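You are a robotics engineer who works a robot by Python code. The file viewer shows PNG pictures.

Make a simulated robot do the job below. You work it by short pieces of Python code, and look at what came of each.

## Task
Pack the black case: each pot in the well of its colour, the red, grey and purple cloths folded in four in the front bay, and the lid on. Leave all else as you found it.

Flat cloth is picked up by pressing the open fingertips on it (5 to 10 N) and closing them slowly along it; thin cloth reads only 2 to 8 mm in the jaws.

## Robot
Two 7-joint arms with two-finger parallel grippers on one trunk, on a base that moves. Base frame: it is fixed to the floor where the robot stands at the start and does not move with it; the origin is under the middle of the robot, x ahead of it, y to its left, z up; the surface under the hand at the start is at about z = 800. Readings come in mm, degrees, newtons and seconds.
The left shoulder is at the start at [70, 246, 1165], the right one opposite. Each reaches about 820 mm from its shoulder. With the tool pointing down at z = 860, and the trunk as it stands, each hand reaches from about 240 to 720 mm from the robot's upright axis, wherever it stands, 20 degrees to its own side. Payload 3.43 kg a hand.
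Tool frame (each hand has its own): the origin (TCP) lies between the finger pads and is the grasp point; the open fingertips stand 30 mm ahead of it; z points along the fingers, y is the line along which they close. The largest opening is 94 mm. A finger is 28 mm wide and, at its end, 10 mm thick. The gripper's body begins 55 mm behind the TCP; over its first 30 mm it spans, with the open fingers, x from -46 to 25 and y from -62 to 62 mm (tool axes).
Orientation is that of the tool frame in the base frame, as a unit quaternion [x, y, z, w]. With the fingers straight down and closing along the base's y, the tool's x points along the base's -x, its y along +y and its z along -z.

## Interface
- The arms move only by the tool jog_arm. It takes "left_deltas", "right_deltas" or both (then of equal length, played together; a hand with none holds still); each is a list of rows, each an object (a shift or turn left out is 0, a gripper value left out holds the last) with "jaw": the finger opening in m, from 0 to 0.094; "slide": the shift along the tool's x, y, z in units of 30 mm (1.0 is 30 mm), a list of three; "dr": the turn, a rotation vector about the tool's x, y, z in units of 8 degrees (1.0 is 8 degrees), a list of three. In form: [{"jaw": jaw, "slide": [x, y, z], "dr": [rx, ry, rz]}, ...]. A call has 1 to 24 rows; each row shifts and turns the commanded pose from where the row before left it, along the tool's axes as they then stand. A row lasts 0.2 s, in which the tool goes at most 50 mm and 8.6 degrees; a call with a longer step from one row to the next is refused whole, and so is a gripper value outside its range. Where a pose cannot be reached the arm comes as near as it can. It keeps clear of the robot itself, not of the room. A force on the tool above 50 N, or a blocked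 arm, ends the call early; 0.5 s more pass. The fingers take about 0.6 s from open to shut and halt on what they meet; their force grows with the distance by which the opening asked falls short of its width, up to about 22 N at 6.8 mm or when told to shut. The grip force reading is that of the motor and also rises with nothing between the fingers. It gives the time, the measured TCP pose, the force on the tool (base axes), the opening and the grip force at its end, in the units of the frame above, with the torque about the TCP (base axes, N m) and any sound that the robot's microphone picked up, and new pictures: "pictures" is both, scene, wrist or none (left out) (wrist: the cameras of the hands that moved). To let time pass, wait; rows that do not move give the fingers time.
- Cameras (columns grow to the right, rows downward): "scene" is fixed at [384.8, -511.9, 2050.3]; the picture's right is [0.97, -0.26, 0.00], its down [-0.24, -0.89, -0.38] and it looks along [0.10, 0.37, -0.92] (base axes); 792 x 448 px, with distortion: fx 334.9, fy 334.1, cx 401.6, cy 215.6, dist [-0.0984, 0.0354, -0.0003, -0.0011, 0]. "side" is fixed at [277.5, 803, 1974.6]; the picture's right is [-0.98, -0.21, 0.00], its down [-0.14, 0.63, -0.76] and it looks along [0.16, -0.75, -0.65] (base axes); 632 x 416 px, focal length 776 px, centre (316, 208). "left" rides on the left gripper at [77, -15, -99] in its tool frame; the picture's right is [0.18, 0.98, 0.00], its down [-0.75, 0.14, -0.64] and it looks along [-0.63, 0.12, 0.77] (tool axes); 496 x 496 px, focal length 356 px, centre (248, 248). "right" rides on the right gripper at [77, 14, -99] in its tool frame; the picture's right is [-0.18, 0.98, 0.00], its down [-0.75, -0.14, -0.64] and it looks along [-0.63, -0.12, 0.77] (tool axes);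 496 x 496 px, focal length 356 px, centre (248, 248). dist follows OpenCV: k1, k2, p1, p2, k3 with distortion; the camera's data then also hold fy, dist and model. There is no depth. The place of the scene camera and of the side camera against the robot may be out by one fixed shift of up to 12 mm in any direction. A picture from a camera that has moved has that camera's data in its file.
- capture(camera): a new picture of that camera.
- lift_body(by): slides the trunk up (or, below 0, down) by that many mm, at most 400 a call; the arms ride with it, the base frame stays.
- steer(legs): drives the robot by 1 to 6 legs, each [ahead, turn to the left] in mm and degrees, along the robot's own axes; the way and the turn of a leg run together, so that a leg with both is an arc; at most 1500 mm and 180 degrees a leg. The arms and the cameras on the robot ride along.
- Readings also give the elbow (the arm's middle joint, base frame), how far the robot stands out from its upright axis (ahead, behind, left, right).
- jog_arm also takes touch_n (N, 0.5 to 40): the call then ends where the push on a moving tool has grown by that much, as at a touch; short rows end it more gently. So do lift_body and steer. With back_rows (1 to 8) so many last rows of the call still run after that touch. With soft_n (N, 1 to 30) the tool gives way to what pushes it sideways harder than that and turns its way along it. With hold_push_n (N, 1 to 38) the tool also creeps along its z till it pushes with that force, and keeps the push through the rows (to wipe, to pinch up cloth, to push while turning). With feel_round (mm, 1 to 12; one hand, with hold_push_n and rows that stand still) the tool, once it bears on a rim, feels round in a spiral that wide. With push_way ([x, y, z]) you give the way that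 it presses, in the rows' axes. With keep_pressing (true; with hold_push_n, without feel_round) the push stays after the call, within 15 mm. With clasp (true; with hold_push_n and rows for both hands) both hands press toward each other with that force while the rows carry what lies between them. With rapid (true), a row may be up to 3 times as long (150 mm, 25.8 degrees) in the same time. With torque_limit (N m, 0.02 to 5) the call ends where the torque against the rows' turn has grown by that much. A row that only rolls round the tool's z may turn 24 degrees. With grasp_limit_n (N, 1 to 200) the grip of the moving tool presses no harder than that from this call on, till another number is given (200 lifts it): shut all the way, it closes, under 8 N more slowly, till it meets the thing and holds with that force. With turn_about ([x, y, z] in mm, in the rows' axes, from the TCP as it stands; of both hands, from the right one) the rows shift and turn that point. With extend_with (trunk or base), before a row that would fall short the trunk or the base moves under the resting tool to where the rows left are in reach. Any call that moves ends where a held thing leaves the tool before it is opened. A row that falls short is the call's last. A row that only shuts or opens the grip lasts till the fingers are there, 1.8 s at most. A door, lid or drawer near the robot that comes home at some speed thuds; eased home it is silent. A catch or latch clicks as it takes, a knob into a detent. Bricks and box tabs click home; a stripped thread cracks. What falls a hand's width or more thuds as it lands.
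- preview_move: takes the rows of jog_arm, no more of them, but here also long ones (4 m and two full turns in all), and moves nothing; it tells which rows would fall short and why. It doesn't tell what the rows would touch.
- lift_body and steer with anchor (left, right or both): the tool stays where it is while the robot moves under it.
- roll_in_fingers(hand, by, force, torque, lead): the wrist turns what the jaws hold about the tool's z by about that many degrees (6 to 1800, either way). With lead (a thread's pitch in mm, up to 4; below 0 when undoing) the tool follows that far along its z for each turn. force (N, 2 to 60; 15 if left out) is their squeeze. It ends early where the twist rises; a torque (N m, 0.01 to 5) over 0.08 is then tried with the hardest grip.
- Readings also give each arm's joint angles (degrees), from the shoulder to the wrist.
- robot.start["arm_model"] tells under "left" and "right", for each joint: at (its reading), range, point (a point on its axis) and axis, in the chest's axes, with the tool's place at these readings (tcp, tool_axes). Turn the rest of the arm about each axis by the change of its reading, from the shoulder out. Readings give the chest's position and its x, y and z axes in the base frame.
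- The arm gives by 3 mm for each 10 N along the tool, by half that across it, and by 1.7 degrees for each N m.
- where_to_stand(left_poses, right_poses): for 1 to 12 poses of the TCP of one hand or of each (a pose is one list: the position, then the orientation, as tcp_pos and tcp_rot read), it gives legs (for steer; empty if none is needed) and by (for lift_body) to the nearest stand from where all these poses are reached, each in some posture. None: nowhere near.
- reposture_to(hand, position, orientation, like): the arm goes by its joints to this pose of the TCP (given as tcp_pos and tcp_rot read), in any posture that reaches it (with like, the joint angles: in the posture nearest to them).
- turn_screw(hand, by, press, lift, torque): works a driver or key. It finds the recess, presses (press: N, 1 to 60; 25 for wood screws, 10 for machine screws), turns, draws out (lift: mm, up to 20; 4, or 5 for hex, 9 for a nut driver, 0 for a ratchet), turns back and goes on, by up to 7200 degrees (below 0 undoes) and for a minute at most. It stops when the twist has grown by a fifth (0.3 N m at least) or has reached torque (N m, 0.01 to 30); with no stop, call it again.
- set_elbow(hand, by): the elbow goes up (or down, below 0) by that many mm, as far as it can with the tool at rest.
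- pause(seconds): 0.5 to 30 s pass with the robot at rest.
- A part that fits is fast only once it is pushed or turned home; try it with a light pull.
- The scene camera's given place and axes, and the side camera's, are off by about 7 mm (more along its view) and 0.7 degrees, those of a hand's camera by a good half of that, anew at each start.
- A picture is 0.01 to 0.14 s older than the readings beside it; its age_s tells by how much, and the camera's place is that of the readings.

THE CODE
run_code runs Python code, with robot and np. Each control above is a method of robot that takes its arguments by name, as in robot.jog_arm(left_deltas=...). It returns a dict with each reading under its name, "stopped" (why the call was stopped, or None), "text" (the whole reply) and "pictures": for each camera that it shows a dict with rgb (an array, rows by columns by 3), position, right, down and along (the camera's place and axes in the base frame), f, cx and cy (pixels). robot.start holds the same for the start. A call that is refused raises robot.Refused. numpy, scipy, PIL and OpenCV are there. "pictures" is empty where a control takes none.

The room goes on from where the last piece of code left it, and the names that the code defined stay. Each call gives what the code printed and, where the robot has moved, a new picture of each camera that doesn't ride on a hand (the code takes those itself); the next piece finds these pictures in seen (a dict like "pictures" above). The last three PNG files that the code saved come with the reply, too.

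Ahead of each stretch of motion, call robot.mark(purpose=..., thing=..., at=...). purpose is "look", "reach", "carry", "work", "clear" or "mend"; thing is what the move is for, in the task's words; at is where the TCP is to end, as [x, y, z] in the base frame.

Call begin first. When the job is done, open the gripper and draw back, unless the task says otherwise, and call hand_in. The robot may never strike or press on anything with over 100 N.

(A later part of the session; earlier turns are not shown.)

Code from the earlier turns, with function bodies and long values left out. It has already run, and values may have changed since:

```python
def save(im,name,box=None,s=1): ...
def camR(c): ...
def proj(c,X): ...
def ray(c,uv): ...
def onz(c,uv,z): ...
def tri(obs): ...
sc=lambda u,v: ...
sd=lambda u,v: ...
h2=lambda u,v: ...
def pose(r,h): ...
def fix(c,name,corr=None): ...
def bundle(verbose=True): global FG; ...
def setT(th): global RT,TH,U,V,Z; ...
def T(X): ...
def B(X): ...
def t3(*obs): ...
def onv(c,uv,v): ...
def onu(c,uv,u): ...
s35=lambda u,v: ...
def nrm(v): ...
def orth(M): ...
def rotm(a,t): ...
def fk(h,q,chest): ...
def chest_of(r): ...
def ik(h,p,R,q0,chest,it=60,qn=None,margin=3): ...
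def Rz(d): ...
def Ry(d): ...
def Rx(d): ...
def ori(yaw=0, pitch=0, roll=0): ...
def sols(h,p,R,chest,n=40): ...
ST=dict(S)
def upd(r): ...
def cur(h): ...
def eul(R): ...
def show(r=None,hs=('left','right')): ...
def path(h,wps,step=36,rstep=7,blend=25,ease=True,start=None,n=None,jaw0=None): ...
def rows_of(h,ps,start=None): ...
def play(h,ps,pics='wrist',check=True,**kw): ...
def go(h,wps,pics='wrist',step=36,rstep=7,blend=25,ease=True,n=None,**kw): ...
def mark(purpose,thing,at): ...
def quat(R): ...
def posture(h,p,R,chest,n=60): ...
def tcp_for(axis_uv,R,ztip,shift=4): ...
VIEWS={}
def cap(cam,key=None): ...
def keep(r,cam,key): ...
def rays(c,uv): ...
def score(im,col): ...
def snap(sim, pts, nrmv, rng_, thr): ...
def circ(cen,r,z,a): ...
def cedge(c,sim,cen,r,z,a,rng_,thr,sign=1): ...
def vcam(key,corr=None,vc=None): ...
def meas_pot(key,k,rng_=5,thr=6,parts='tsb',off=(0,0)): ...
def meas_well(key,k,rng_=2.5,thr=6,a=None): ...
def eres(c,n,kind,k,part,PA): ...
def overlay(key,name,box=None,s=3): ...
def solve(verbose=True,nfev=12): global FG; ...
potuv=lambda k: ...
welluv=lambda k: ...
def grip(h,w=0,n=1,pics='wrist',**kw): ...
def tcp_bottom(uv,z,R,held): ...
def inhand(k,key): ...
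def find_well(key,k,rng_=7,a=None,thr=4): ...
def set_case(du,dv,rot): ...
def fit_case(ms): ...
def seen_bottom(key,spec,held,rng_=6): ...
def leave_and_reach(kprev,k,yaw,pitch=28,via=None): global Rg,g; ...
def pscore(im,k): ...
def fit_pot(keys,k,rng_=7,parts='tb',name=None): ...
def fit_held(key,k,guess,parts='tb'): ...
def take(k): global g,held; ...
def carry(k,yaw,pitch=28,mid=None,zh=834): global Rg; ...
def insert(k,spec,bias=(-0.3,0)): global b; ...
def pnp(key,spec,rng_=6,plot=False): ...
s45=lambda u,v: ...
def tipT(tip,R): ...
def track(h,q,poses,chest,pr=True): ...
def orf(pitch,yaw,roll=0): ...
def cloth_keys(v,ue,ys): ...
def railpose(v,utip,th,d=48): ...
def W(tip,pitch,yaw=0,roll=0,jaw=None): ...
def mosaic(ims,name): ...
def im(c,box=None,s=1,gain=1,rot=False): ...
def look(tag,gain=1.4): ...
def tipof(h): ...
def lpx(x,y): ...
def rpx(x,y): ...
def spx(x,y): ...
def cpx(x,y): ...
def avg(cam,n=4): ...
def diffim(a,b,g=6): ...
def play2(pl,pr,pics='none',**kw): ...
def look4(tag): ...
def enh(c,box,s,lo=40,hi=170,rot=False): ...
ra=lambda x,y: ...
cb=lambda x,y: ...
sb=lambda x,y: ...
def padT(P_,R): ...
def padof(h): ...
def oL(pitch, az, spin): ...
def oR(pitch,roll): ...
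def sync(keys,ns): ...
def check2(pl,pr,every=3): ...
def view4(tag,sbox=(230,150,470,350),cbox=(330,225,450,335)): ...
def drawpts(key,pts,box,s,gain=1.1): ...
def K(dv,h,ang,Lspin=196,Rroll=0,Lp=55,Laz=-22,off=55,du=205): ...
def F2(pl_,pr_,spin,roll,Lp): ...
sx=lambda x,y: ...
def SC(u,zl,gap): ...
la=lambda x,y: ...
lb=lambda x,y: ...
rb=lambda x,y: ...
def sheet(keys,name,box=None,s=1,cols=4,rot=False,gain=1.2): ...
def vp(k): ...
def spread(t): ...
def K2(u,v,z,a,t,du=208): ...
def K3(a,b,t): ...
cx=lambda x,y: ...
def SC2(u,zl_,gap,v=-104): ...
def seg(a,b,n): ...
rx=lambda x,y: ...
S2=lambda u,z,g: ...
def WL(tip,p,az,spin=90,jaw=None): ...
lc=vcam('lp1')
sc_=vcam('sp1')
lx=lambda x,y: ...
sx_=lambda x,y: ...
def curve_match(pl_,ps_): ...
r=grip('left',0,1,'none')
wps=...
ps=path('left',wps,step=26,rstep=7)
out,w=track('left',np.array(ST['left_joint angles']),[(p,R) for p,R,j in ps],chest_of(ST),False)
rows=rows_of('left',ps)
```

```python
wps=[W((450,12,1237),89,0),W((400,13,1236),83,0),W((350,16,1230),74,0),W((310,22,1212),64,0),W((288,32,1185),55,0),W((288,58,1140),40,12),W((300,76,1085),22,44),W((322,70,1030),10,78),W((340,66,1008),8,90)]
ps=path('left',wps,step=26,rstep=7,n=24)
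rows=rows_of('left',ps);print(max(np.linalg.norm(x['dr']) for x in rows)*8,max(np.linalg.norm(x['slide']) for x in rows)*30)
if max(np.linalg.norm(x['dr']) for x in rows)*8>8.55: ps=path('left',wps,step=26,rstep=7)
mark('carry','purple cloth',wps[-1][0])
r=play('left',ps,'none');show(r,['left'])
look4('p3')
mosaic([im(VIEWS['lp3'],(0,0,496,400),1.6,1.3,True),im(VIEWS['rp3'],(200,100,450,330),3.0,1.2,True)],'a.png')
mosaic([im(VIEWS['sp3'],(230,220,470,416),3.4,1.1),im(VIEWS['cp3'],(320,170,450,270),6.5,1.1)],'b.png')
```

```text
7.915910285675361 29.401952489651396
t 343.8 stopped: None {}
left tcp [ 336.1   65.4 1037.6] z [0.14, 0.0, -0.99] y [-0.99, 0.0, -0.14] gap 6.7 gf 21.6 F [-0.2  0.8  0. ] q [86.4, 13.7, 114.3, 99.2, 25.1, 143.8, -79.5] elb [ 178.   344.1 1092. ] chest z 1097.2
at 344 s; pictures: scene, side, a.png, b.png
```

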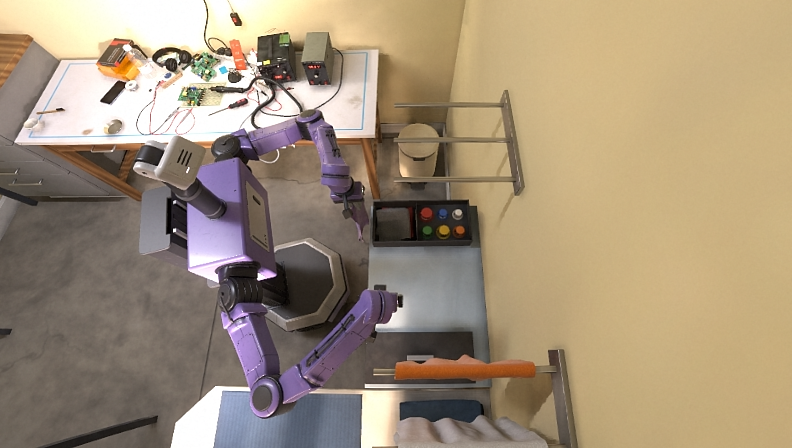

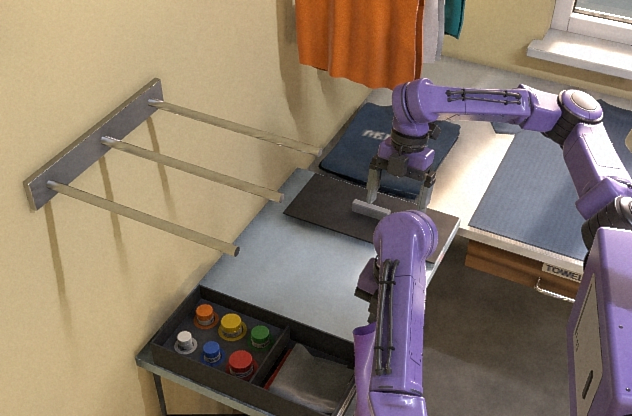

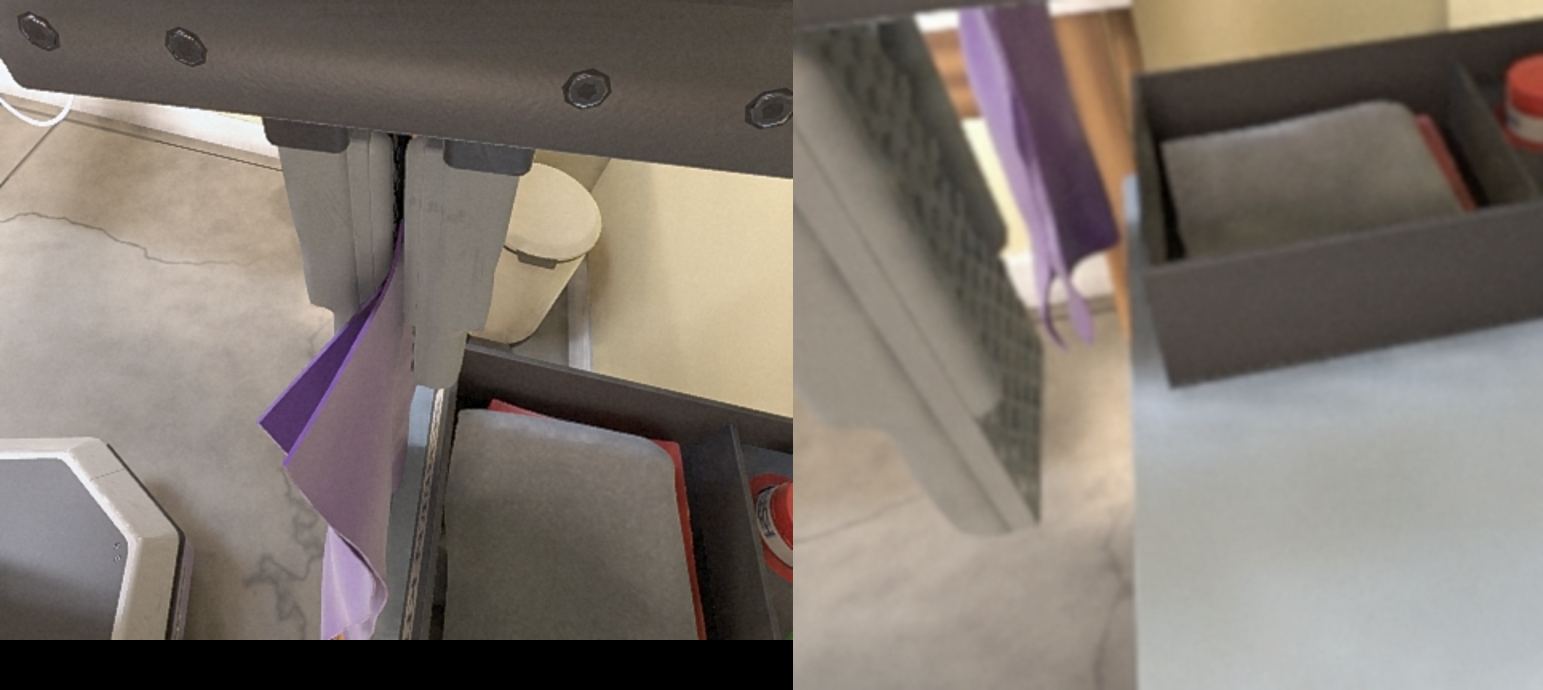

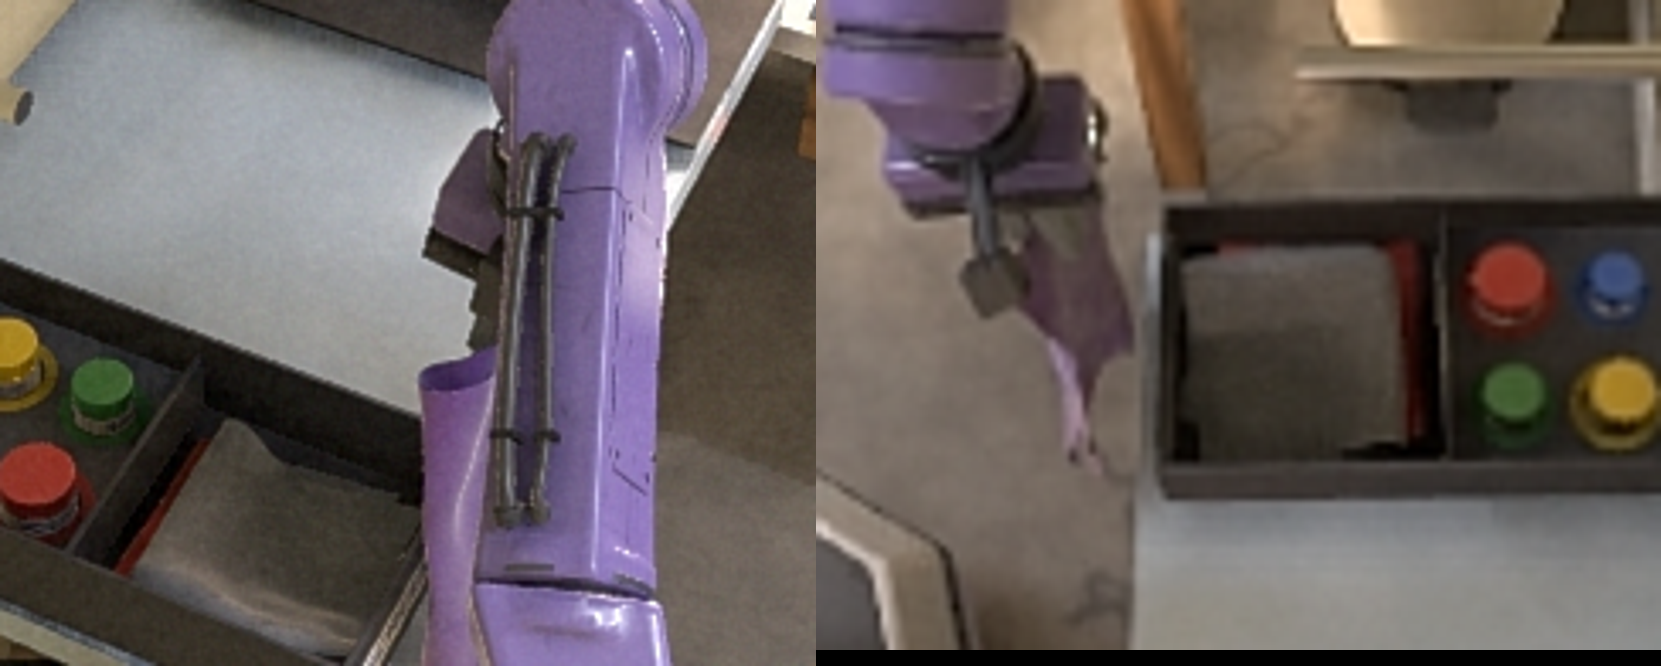

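```python
wps=[W((425,61,990),14,90),W((482,60,963),20,90),W((526,60,938),23,90)]
mark('work','purple cloth',wps[-1][0])
r=go('left',wps,'none',step=18,rstep=6);show(r,['left'])
look('p4')
```

```text
t 347.6 stopped: None {}
left tcp [513.7  60.  965.5] z [0.39, -0.0, -0.92] y [-0.92, -0.0, -0.39] gap 6.7 gf 22.0 F [0.  1.5 0.1] q [78.4, -1.0, 115.7, 65.3, 15.5, 111.0, -83.0] elb [ 194.5  271.9 1050. ] chest z 1095.1
at 348 s; pictures: scene, side, a.png, b.png
```

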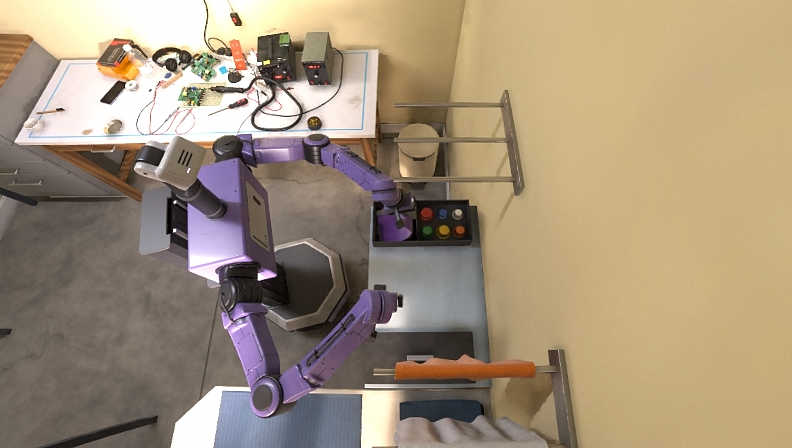

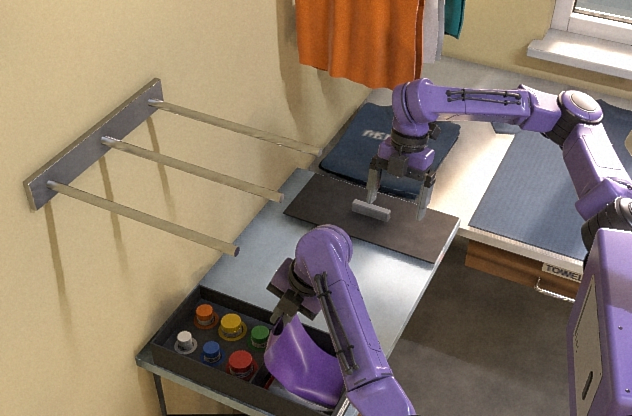

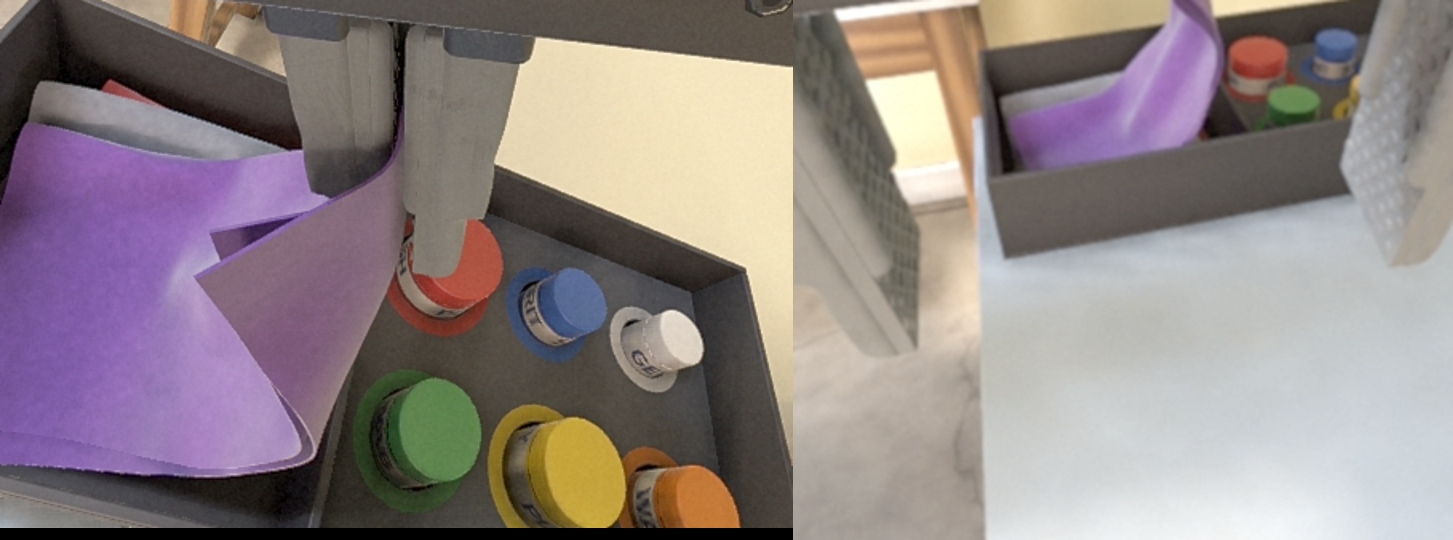

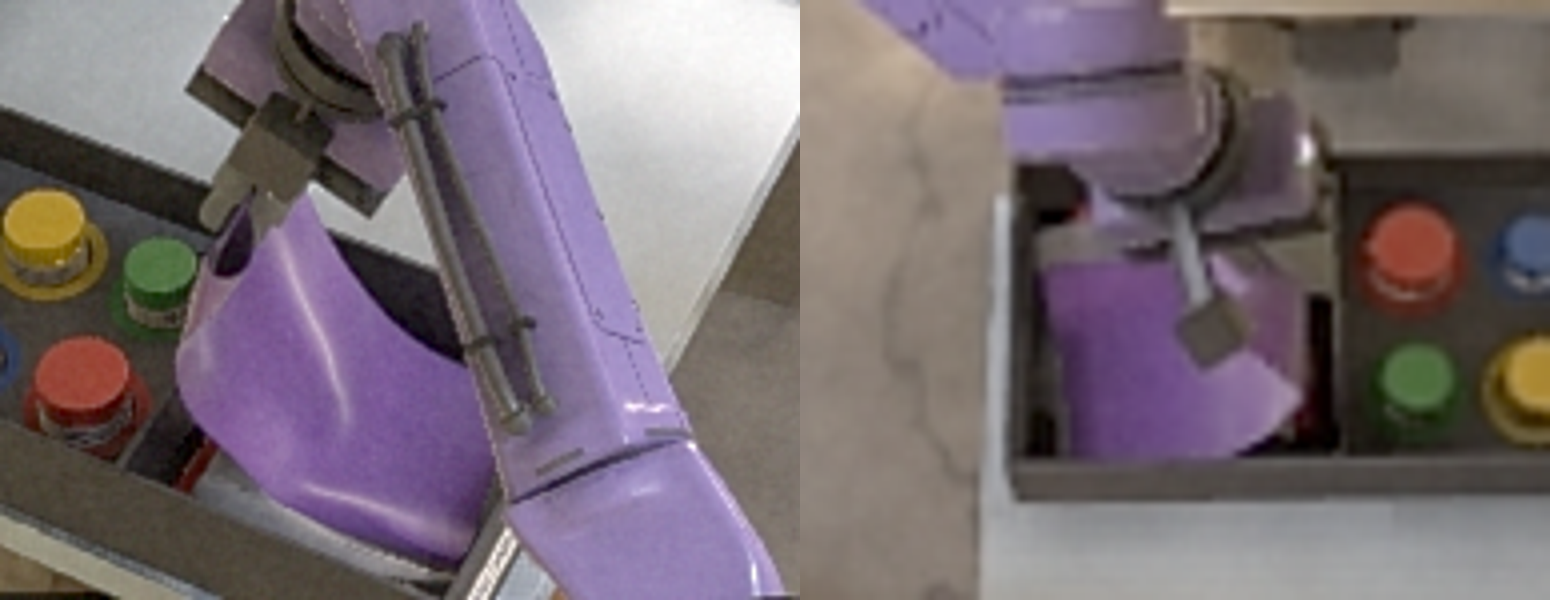

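```python
lc=vcam('lp4');rc=vcam('rp4');cc=vcam('cp4');sc_=vcam('sp4')
print('tail fold corner',t3((lc,lpx(26,122)),(rc,rpx(1008,120)),(cc,cpx(1040,267))))
print('grey corner',t3((lc,lpx(40,83)),(rc,rpx(1001,96)),(cc,cpx(1035,232))))
for x,y in[(1057,350),(1072,455),(1230,455)]: print('scene',T(onz(cc,cpx(x,y),832)).round())
for x,y in[(0,465),(100,472),(200,477),(0,435),(100,448),(110,148),(200,160)]: print('left',(x,y),T(onz(lc,lpx(x,y),828)).round(),T(onz(lc,lpx(x,y),840)).round())
print('bulge',t3((lc,lpx(316,455)),(cc,cpx(1300,400))))
```

```text
tail fold corner (array([389.8, 108.5, 823.6]), [array([ 1.8, -0.8]), array([-0.3, -0.1]), array([ 0.1, -0.3])])
grey corner (array([388.2, 122.6, 835.5]), [array([2.5, 1.3]), array([-0.8, -0.4]), array([ 0.1, -0.1])])
scene [400.  58. 832.]
scene [409.   2. 832.]
scene [488.   1. 832.]
left (0, 465) [448.  -5. 828.] [450.  -5. 840.]
left (100, 472) [477.  -0. 828.] [477.  -1. 840.]
left (200, 477) [507.   5. 828.] [506.   4. 840.]
left (0, 435) [444.   3. 828.] [446.   2. 840.]
left (100, 448) [473.   6. 828.] [474.   5. 840.]
left (110, 148) [425. 109. 828.] [429. 103. 840.]
left (200, 160) [461. 119. 828.] [462. 113. 840.]
bulge (array([523.9,   7.5, 902.7]), [array([ 6.2, -4.9]), array([ 0.5, -0.6])])
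at 348 s; pictures: none, as the robot has not moved
```

```python
wps=[W((548,68,924),25,85),W((567,66,905),26,80)]
mark('work','purple cloth',wps[-1][0])
r=go('left',wps,'none',step=13,rstep=5);show(r,['left'])
look('p5')
```

```text
t 349.3 stopped: None {}
left tcp [553.7  66.1 931.2] z [0.43, 0.0, -0.9] y [-0.89, 0.17, -0.43] gap 6.7 gf 22.1 F [0.1 1.6 0.3] q [77.1, -5.3, 115.2, 53.3, 17.4, 98.5, -92.1] elb [ 196.1  249.6 1044. ] chest z 1095.1
at 349 s; pictures: scene, side, a.png, b.png
```

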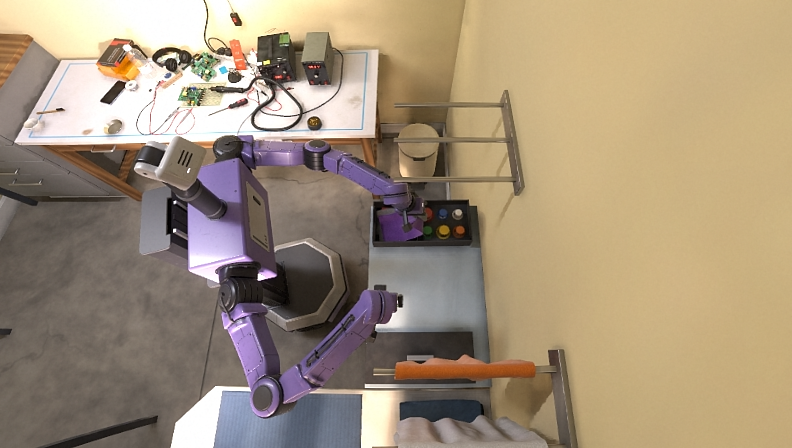

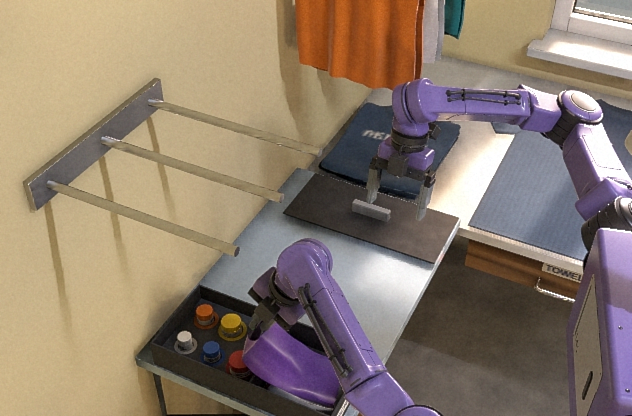

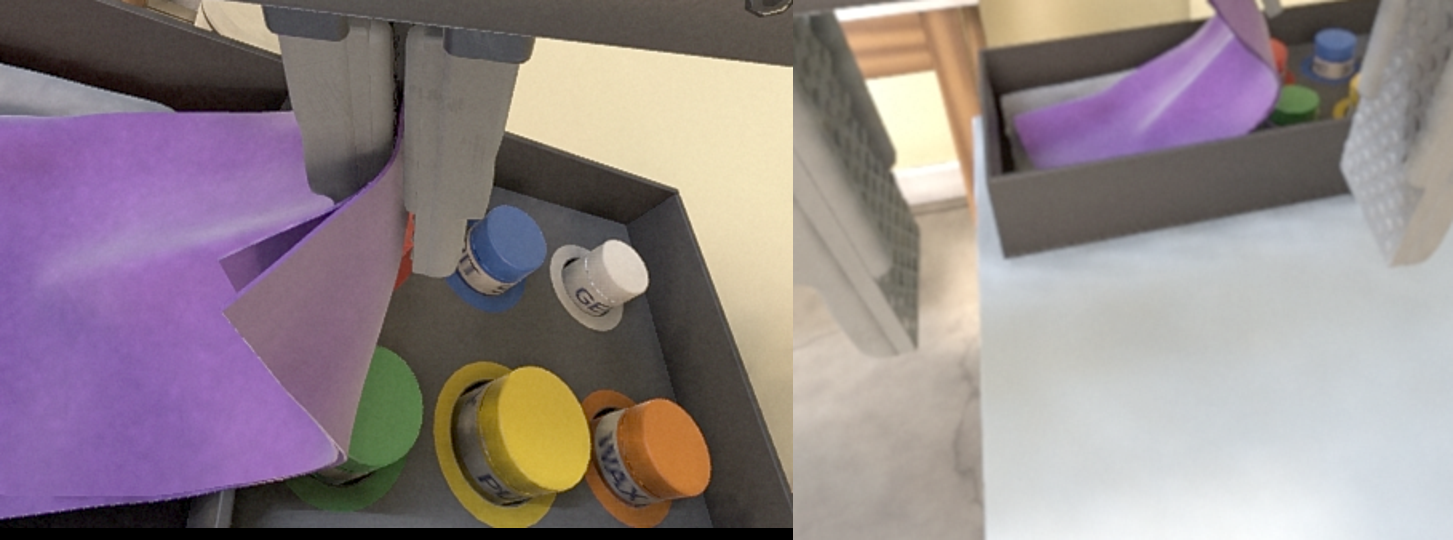

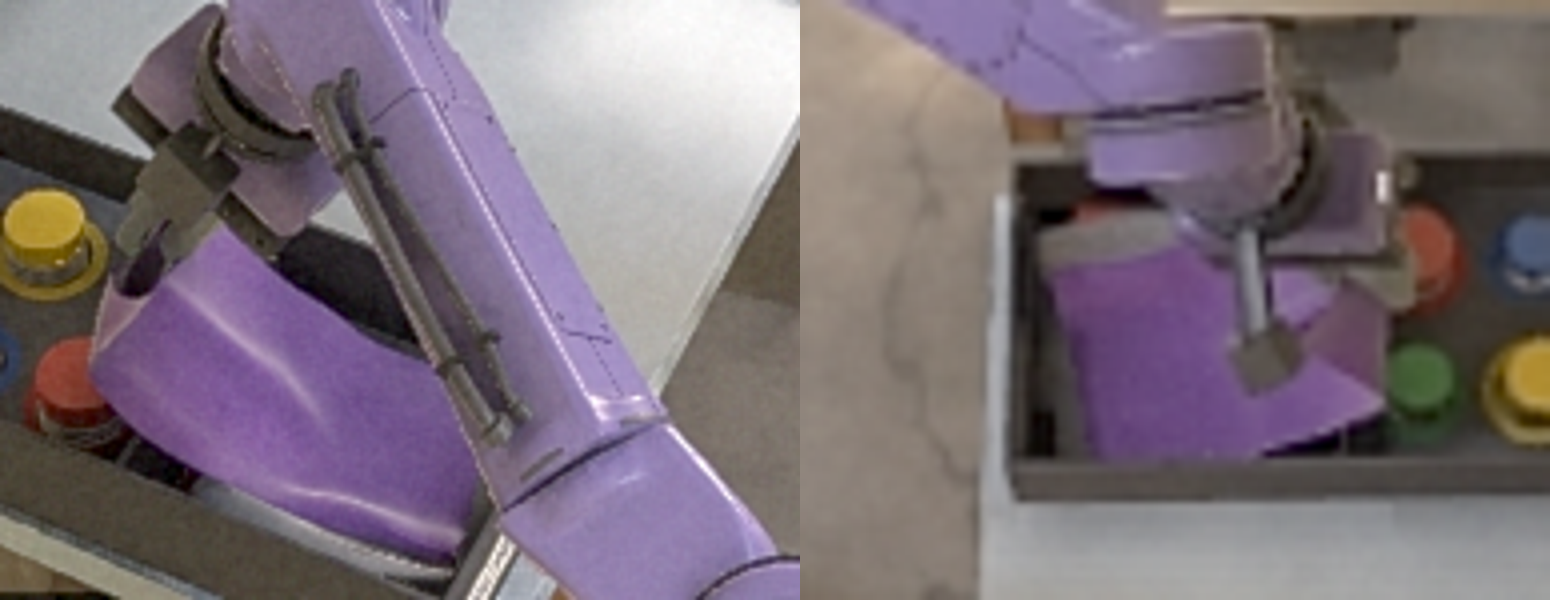

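```python
lc=vcam('lp5');rc=vcam('rp5');cc=vcam('cp5');sc_=vcam('sp5')
print('tail fold corner',t3((rc,rpx(1014,118)),(cc,cpx(1048,272)),(sc_,spx(452,560))))
print('tail fold corner',t3((rc,rpx(1014,118)),(cc,cpx(1048,272))))
for x,y in[(1070,340),(1098,455),(1250,457),(1180,252)]: print('scene',T(onz(cc,cpx(x,y),830)).round())
for x,y in[(0,517),(100,507),(200,495),(0,115),(160,113)]: print('left',(x,y),T(onz(lc,lpx(x,y),828)).round(),T(onz(lc,lpx(x,y),845)).round())
print('bulge',t3((lc,lpx(346,458)),(cc,cpx(1385,405))))
look4('p6')
mosaic([im(VIEWS['rp6'],(260,210,350,290),9,1.5,True),im(VIEWS['cp6'],(368,195,430,250),13,1.3)],'a.png')
```

```text
tail fold corner (array([394.3, 106.5, 824.1]), [array([-0.3, -1. ]), array([ 0.1, -0.5]), array([ 0.6, -0.5])])
tail fold corner (array([394.3, 102.6, 828.3]), [array([ 0., -0.]), array([0., 0.])])
scene [407.  64. 830.]
scene [422.   2. 830.]
scene [498.   1. 830.]
scene [463. 112. 830.]
left (0, 517) [495.   6. 828.] [497.   4. 845.]
left (100, 507) [517.   9. 828.] [516.   7. 845.]
left (200, 495) [541.  13. 828.] [539.  11. 845.]
left (0, 115) [450. 118. 828.] [455. 106. 845.]
left (160, 113) [497. 138. 828.] [498. 124. 845.]
bulge (array([565.2,  15.2, 872.9]), [array([ 4., -7.]), array([ 0.3, -0.7])])
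at 349 s; pictures: a.png
```

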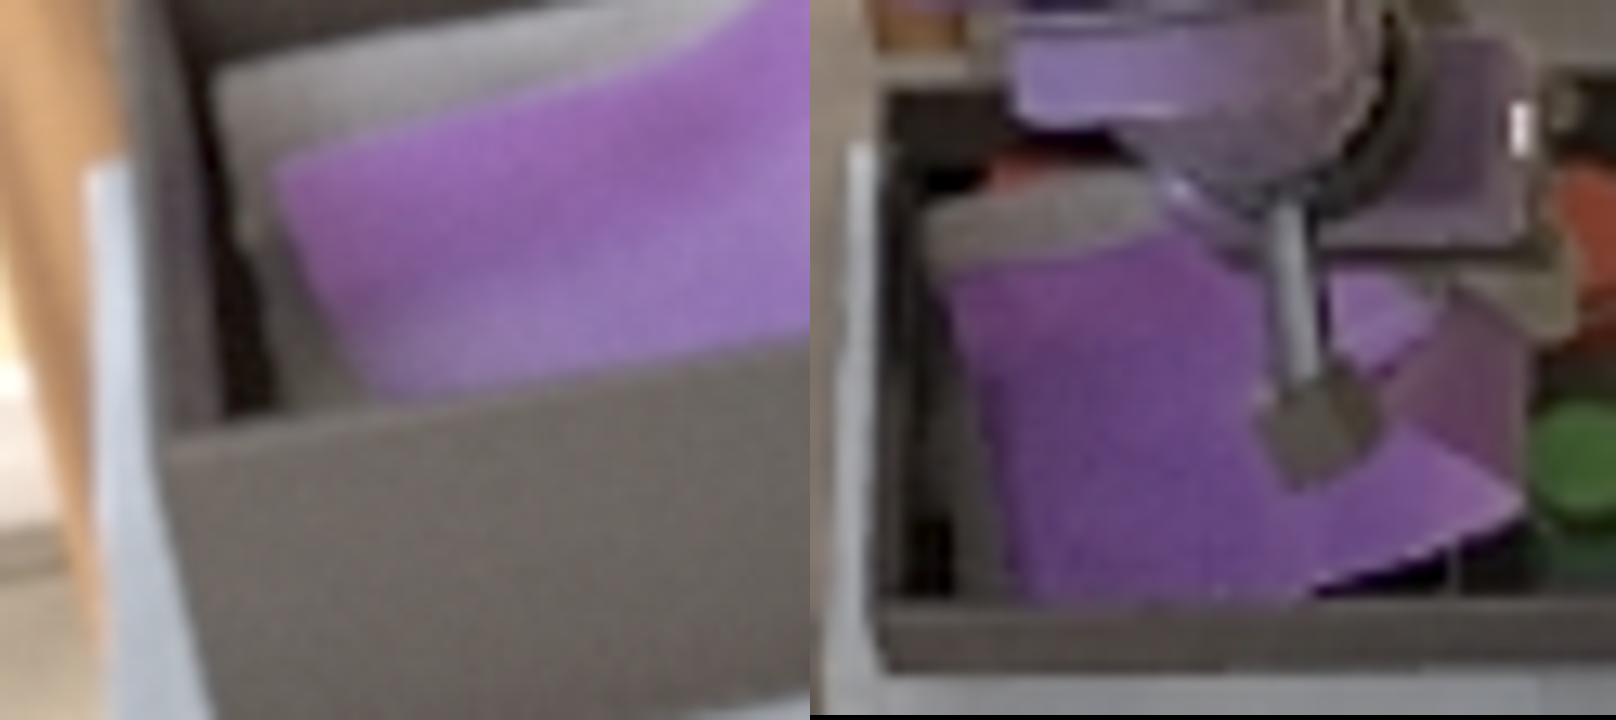

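```python
wps=[WL((548,66,908),27,2,83),WL((526,63,903),30,4,86),WL((504,60,893),34,7,89),WL((486,56,878),39,10),WL((475,54,863),43,12),WL((469,52.5,851),47,13)]
ps=path('left',wps,step=12,rstep=4,blend=10)
mark('work','purple cloth',wps[-1][0])
r=play('left',ps,'none');show(r,['left'])
look('p7')
```

```text
t 352.3 stopped: None {}
left tcp [447.8  48.  872.1] z [0.71, 0.16, -0.68] y [-0.66, -0.15, -0.73] gap 6.7 gf 22.3 F [1.1 3.4 1.2] q [62.3, 9.3, 101.7, 95.5, -17.0, 107.1, -47.2] elb [156.9 313.9 965. ] chest z 1095.0
at 353 s; pictures: scene, side, a.png, b.png
```

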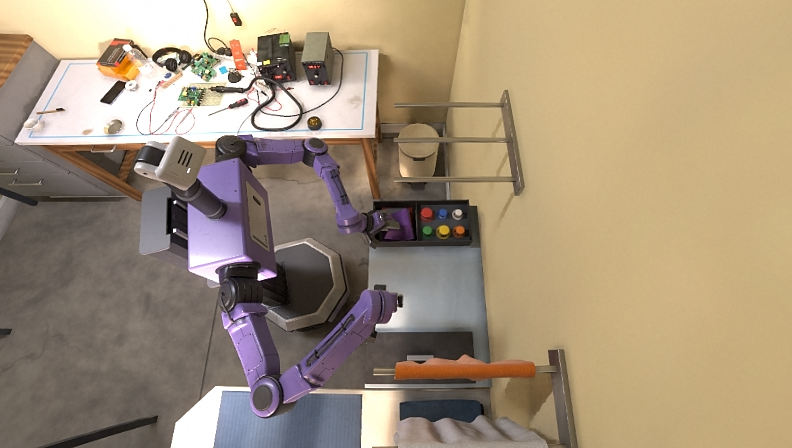

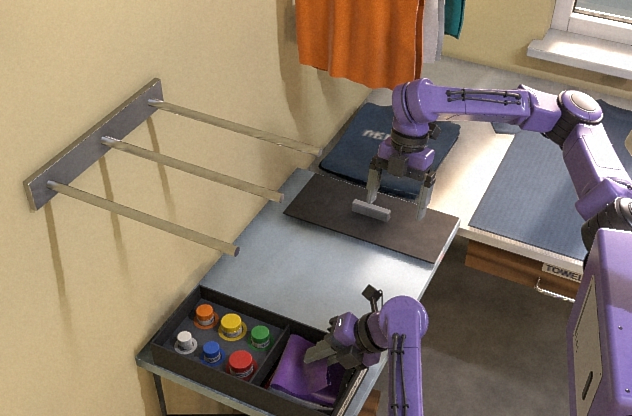

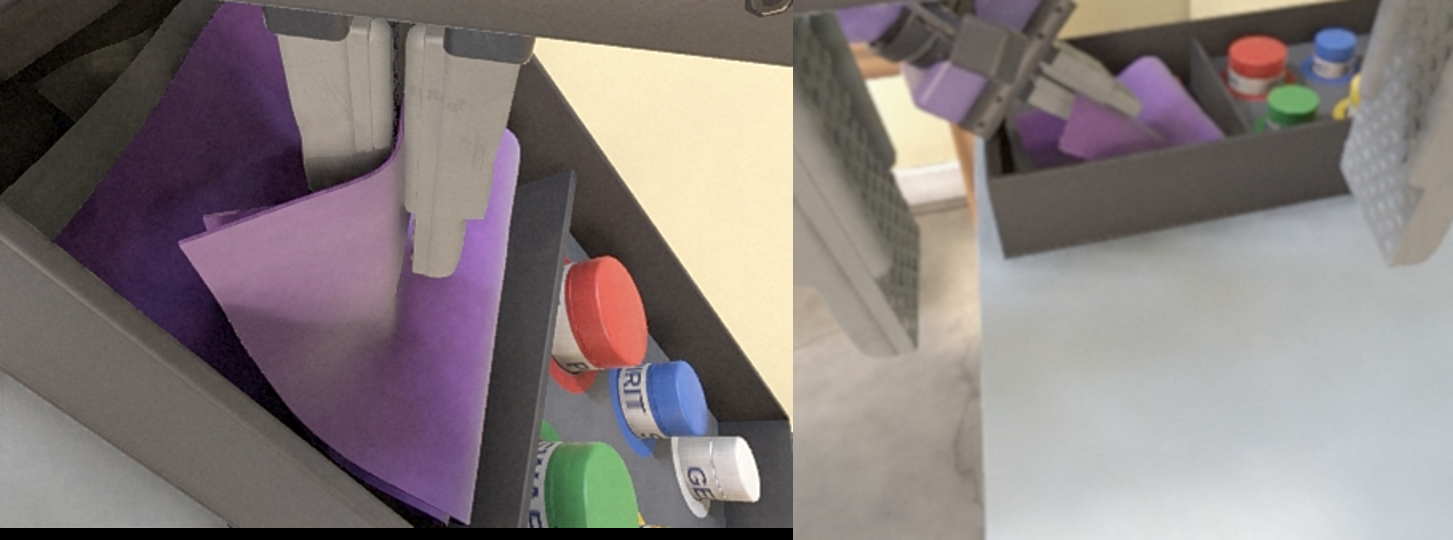

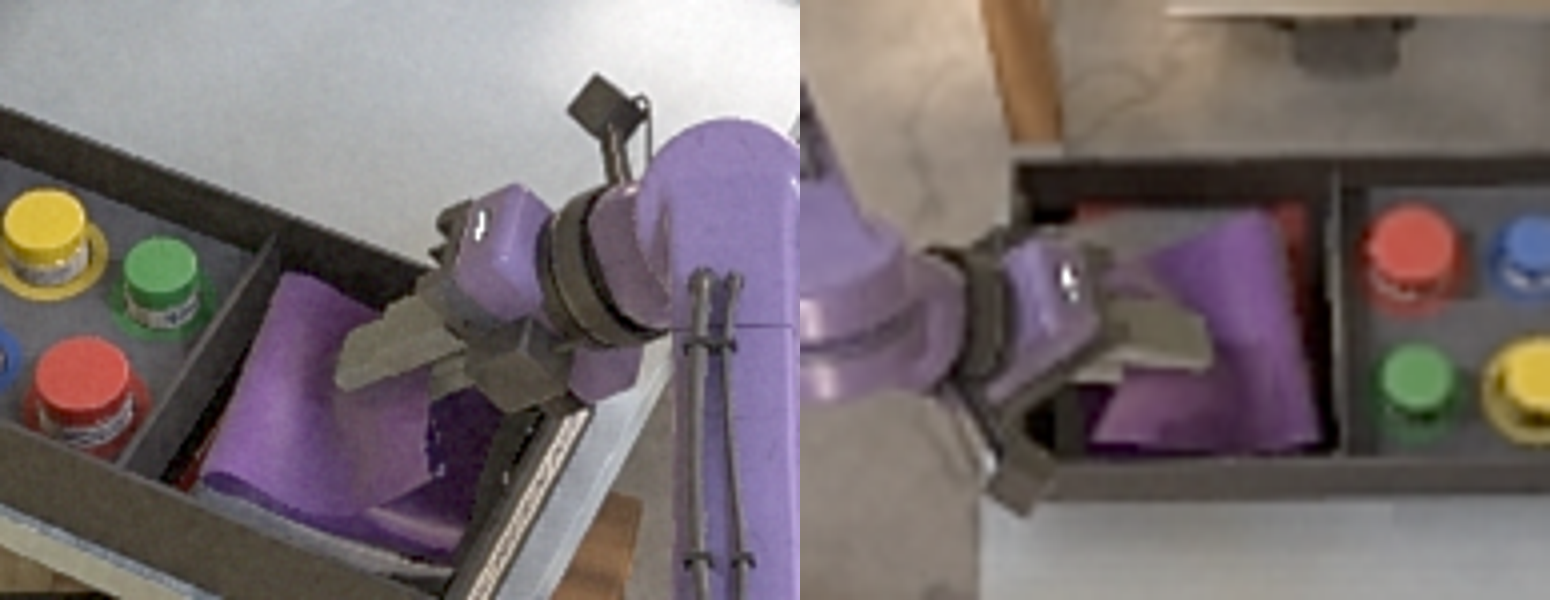

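```python
lc=vcam('lp7');rc=vcam('rp7');cc=vcam('cp7');sc_=vcam('sp7')
print('bight fold side',t3((lc,lpx(512,133)),(rc,rpx(1152,58)),(cc,cpx(1260,210)),(sc_,spx(208,472))))
print('bight free side',t3((lc,lpx(470,522)),(cc,cpx(1320,440)),(sc_,spx(288,272))))
print('A',t3((lc,lpx(178,242)),(rc,rpx(1060,149)),(cc,cpx(1090,441))))
print('head fold corner',t3((rc,rpx(1085,72)),(sc_,spx(432,478))))
print('tail fold corner',t3((rc,rpx(1014,118)),(sc_,spx(452,560))))
```

```text
bight fold side (array([503.4, 129.7, 846.2]), [array([-0.2, -3.8]), array([-0.2,  0.7]), array([-0.2, -0.2]), array([0.7, 0.6])])
bight free side (array([531.2,   7.5, 840.7]), [array([ 3.1, -5.6]), array([-0.5, -0.5]), array([-0.9, -0.3])])
A (array([420.9,  -1.3, 867.8]), [array([ 9.2, -5.9]), array([0.2, 0.7]), array([ 0.2, -0.4])])
head fold corner (array([430.7,  92.6, 856.9]), [array([12.2, -5.3]), array([-9.3, -4.8])])
tail fold corner (array([394.2, 108.4, 824.8]), [array([-0.2,  0.1]), array([0.1, 0. ])])
at 353 s; pictures: none, as the robot has not moved
```

```python
def synth(key,p,R):
    c=dict(vcam(key));p0,R0=VIEWS[key]['tool'];M=R@R0.T
    c['position']=B(p)+M@(c['position']-p0)
    for k in('right','down','along'): c[k]=M@c[k]
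    return c
corn={'FL':(378,155,857),'FR':(378,-11,857),'BL':(748,158,857),'BR':(748,-9,857),'FLb':(378,155,800),'ML':(563,157,857)}
Rob=oL(36,-34,8);pob=np.array([335,168,985.])
c=synth('lp7',pob,Rob);print('cam',T(c['position']))
for k,X in corn.items(): print(k,(496-proj(c,B(X))[0]).round())
for y in(47,-47): print('finger tip',(496-proj(c,B(pob)+Rob@np.array([14,y,30]))[0]).round(),(496-proj(c,B(pob)+Rob@np.array([-14,y,30]))[0]).round())
p,R=cur('left');zt=T(R[:,2]);yt=T(R[:,1])
p0=p+[-1,7,-1];p1=p0-6*yt;back=np.array([-zt[0],0,-zt[2]]);back/=np.linalg.norm(back)
pl=[((p+p0)/2,R,0),(p0,R,0),(p0-2*yt,R,20),(p1,R,20),(p1,R,20)]+path('left',[(p1+54*back,R,20),(p1+54*back+[-22,8,40],oL(46,8,84),26),(pob,Rob,94)],start=(p1,R),jaw0=20,step=17,rstep=7.5,blend=10)
Rlid=ori(0,0)
pr=path('right',[((480,-330,960),ori(40,10),70),((540,-411,905),Rlid,50)],n=len(pl))
check2(pl,pr,3)
```

```text
cam [ 226.3  215.  1022.6]
FL [206. 448.]
FR [426. 421.]
BL [151. 245.]
BR [254. 254.]
FLb [192. 522.]
ML [166. 301.]
finger tip [132. 317.] [156. 263.]
finger tip [370. 358.] [368. 295.]
pad distance [336 343 345 348 352 354 355 357 361 368 377 388 401 414 429 443 458 473 489 504 519 535 551 567 583 599 610 615]
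left max step 16 mm 7.2 deg
    [ 62  10 102  96 -17 107 -47] 0.0 elb [156. 316. 965.] wr [ 312.   21. 1001.]
    [ 62  10 102  96 -16 107 -48] 0.0 elb [156. 319. 966.] wr [ 315.   25. 1005.]
    [ 64  12 102 101 -17 112 -49] 0.0 elb [158. 327. 976.] wr [ 297.   25. 1023.]
    [ 69  15 102 110 -14 118 -54] 0.0 elb [159. 346. 999.] wr [ 266.   34. 1061.]
    [ 72  22 104 118  -6 114 -66] 0.0 elb [ 149.  377. 1014.] wr [ 247.   64. 1086.]
    [ 72  31 105 124   4 103 -83] 0.0 elb [ 123.  414. 1019.] wr [ 235.  106. 1091.]
    [  72   39  107  128   17   92 -102] 0.0 elb [  95.  446. 1030.] wr [ 230.  146. 1100.]
    [  74   47  108  129   32   83 -125] 0.0 elb [  69.  470. 1045.] wr [ 231.  183. 1112.]
    [  78   52  108  128   46   80 -151] 0.0 elb [  49.  485. 1063.] wr [ 237.  214. 1128.]
    [  84   55  104  127   56   78 -169] 0.0 elb [  39.  492. 1083.] wr [ 242.  231. 1139.]
    [  84   55  104  127   56   78 -169] 0.0 elb [  39.  492. 1083.] wr [ 242.  231. 1139.]
right max step 9 mm 3.4 deg
    [ 121   79   75  108  -33 -113   -4] 0.1 elb [ 175. -497. 1131.] wr [ 429. -293. 1212.]
    [ 120   81   74  108  -38 -111    2] 0.0 elb [ 169. -501. 1125.] wr [ 433. -307. 1198.]
    [ 119   82   73  107  -42 -109    8] 0.0 elb [ 164. -504. 1120.] wr [ 438. -320. 1184.]
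    [ 118   83   72  105  -46 -107   15] 0.0 elb [ 161. -506. 1117.] wr [ 443. -333. 1170.]
    [ 118   84   70  104  -50 -105   21] 0.0 elb [ 159. -507. 1114.] wr [ 450. -345. 1156.]
    [ 116   83   69  100  -53 -103   28] 0.0 elb [ 163. -505. 1114.] wr [ 463. -357. 1142.]
    [ 115   80   67   95  -53 -103   34] 0.0 elb [ 173. -500. 1117.] wr [ 482. -370. 1130.]
    [ 114   77   66   88  -53 -102   39] 0.0 elb [ 185. -492. 1120.] wr [ 503. -384. 1117.]
    [ 112   74   64   80  -52 -102   44] 0.0 elb [ 200. -482. 1122.] wr [ 525. -400. 1104.]
    [ 110   71   63   74  -50 -102   47] 0.1 elb [ 211. -474. 1124.] wr [ 540. -411. 1095.]
    [ 110   71   63   74  -50 -102   47] 0.1 elb [ 211. -474. 1124.] wr [ 540. -411. 1095.]
at 353 s; pictures: none, as the robot has not moved
```

```python
def visible(c,p,R,X):
    q=496-proj(c,B(X))[0]
    if not(12<q[0]<484 and 12<q[1]<484): return False
    o=R.T@(c['position']-B(p));d=R.T@(B(X)-B(p))-o
    for t in np.linspace(0,1,220):
        s=o+d*t*min(1,220/np.linalg.norm(d))
        if -48<s[0]<27 and abs(s[1])<64 and -85<s[2]<-53: return False
        if abs(s[0])<16 and 43<abs(s[1])<72 and -55<s[2]<32: return False
    return True
edge_pts=[(378,v_,857) for v_ in(155,120,80,40,-11)]+[(u_,156,857) for u_ in(420,480,560,650,748)]+[(378,155,835)]
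best=[]
for spin in(90,65,40):
  for az in(-55,-45,-35,-25):
    for pit in(30,38,46,54):
      for camp in[(240,200,1000),(250,170,1000),(260,230,990),(230,140,990)]:
        Rq=oL(pit,az,spin);pq=np.array(camp)-T(Rq@np.array([77,-15,-99]))
        tp=pq+30*T(Rq[:,2])
        if tp[0]>360 and tp[1]<185 and tp[2]<935: continue
        c=synth('lp7',pq,Rq);n=sum(visible(c,pq,Rq,X) for X in edge_pts)
        best.append((n,spin,az,pit,camp,pq.round()))
best.sort(key=lambda b:(-b[0],-b[1]))
for b in best[:14]: print(b)
```

```text
(10, 90, -45, 54, (230, 140, 990), array([335., 144., 920.]))
(9, 90, -45, 46, (230, 140, 990), array([327., 151., 910.]))
(9, 40, -55, 30, (240, 200, 1000), array([343., 159., 939.]))
(9, 40, -45, 30, (240, 200, 1000), array([348., 178., 939.]))
(9, 40, -35, 30, (240, 200, 1000), array([351., 197., 939.]))
(9, 40, -35, 30, (230, 140, 990), array([341., 137., 929.]))
(9, 40, -35, 46, (230, 140, 990), array([351., 129., 957.]))
(8, 90, -55, 54, (240, 200, 1000), array([344., 186., 930.]))
(8, 90, -55, 54, (260, 230, 990), array([364., 216., 920.]))
(8, 65, -55, 30, (250, 170, 1000), array([350., 160., 924.]))
(8, 65, -55, 38, (240, 200, 1000), array([346., 182., 934.]))
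(8, 65, -55, 54, (240, 200, 1000), array([355., 169., 957.]))
(8, 65, -45, 30, (230, 140, 990), array([330., 147., 914.]))
(8, 65, -45, 54, (240, 200, 1000), array([358., 189., 957.]))
at 353 s; pictures: none, as the robot has not moved
```

```python
Rob=oL(54,-44,90);pob=np.array([320,152,928.])
c=synth('lp7',pob,Rob);print([visible(c,pob,Rob,X) for X in edge_pts])
pl=[((p+p0)/2,R,0),(p0,R,0),(p0-2*yt,R,20),(p1,R,20),(p1,R,20)]+path('left',[(p1+54*back,R,20),(p1+54*back+[-30,10,28],oL(48,4,90),30),(pob,Rob,94)],start=(p1,R),jaw0=20,step=16,rstep=7,blend=10)
Rlid=ori(0,15)
pr=path('right',[((465,-285,935),ori(48,15),70),((532,-411,885),Rlid,50)],n=len(pl))
check2(pl,pr,3)
mark('clear','purple cloth',pob)
r=play2(pl,pr);show(r)
look4('p8')
mosaic([im(VIEWS['lp8'],(0,0,496,400),1.7,1.4,True),im(VIEWS['rp8'],(0,0,496,400),1.7,1.2,True)],'a.png')
mosaic([im(VIEWS['sp8'],(220,290,400,416),5,1.3),im(VIEWS['cp8'],(360,185,450,255),9,1.3)],'b.png')
```

```text
[True, True, True, True, False, True, True, True, True, True, True]
pad distance [334 337 336 336 337 337 337 340 348 364 383 405 432 459 486 514 541 569 589 597]
left max step 15 mm 6.7 deg
    [ 62  10 102  96 -17 107 -47] 0.0 elb [156. 316. 965.] wr [ 312.   21. 1001.]
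    [ 62  10 102  96 -16 107 -48] 0.0 elb [156. 319. 966.] wr [ 315.   25. 1005.]
    [ 64  12 102 101 -17 111 -48] 0.0 elb [157. 327. 975.] wr [ 298.   25. 1021.]
    [ 67  16 102 111 -15 116 -51] 0.0 elb [155. 348. 990.] wr [ 263.   37. 1052.]
    [ 62  28 108 124  -7 105 -58] 0.0 elb [118. 398. 978.] wr [ 228.   92. 1063.]
    [ 51  45 118 133  14  78 -70] 0.0 elb [ 42. 456. 966.] wr [ 210.  178. 1051.]
    [ 46  59 125 133  46  56 -92] 0.0 elb [-19. 492. 988.] wr [ 209.  251. 1041.]
    [ 46  60 125 133  50  54 -96] 0.0 elb [-24. 495. 992.] wr [ 209.  259. 1040.]
right max step 15 mm 4.7 deg
    [ 120   79   75  109  -34 -112   -4] 0.0 elb [ 174. -498. 1130.] wr [ 428. -293. 1208.]
    [ 118   82   73  110  -43 -104    4] 0.0 elb [ 164. -504. 1119.] wr [ 429. -306. 1174.]
    [115  84  71 110 -52 -97  12] 0.0 elb [ 157. -509. 1110.] wr [ 431. -316. 1140.]
    [113  86  69 109 -59 -91  21] 0.0 elb [ 152. -511. 1105.] wr [ 436. -332. 1113.]
    [112  86  67 104 -64 -88  30] 0.0 elb [ 150. -512. 1102.] wr [ 449. -360. 1098.]
    [111  85  66  98 -67 -86  38] 0.0 elb [ 153. -511. 1102.] wr [ 464. -386. 1083.]
    [110  84  65  92 -70 -83  46] 0.0 elb [ 161. -507. 1103.] wr [ 481. -409. 1070.]
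    [109  83  65  91 -70 -83  47] 0.1 elb [ 163. -506. 1103.] wr [ 483. -411. 1069.]
t 357.1 stopped: None {}
left tcp [319.8 151.6 927.9] z [0.59, -0.56, -0.58] y [-0.42, 0.41, -0.81] gap 91.4 gf 0.0 F [0.1 0.4 0.5] q [44.9, 60.3, 125.1, 133.2, 49.6, 53.4, -95.6] elb [-25.  495.4 992. ] chest z 1095.9
right tcp [ 531.3 -410.7  885.1] z [0.26, 0.01, -0.97] y [0.0, 1.0, 0.01] gap 50.6 gf 0.0 F [ 2.  -0.6  0.4] q [111.9, 83.3, 61.8, 91.2, -69.5, -82.4, 46.7] elb [ 162.2 -506.6 1105. ] chest z 1095.9
at 357 s; pictures: scene, side, a.png, b.png
```

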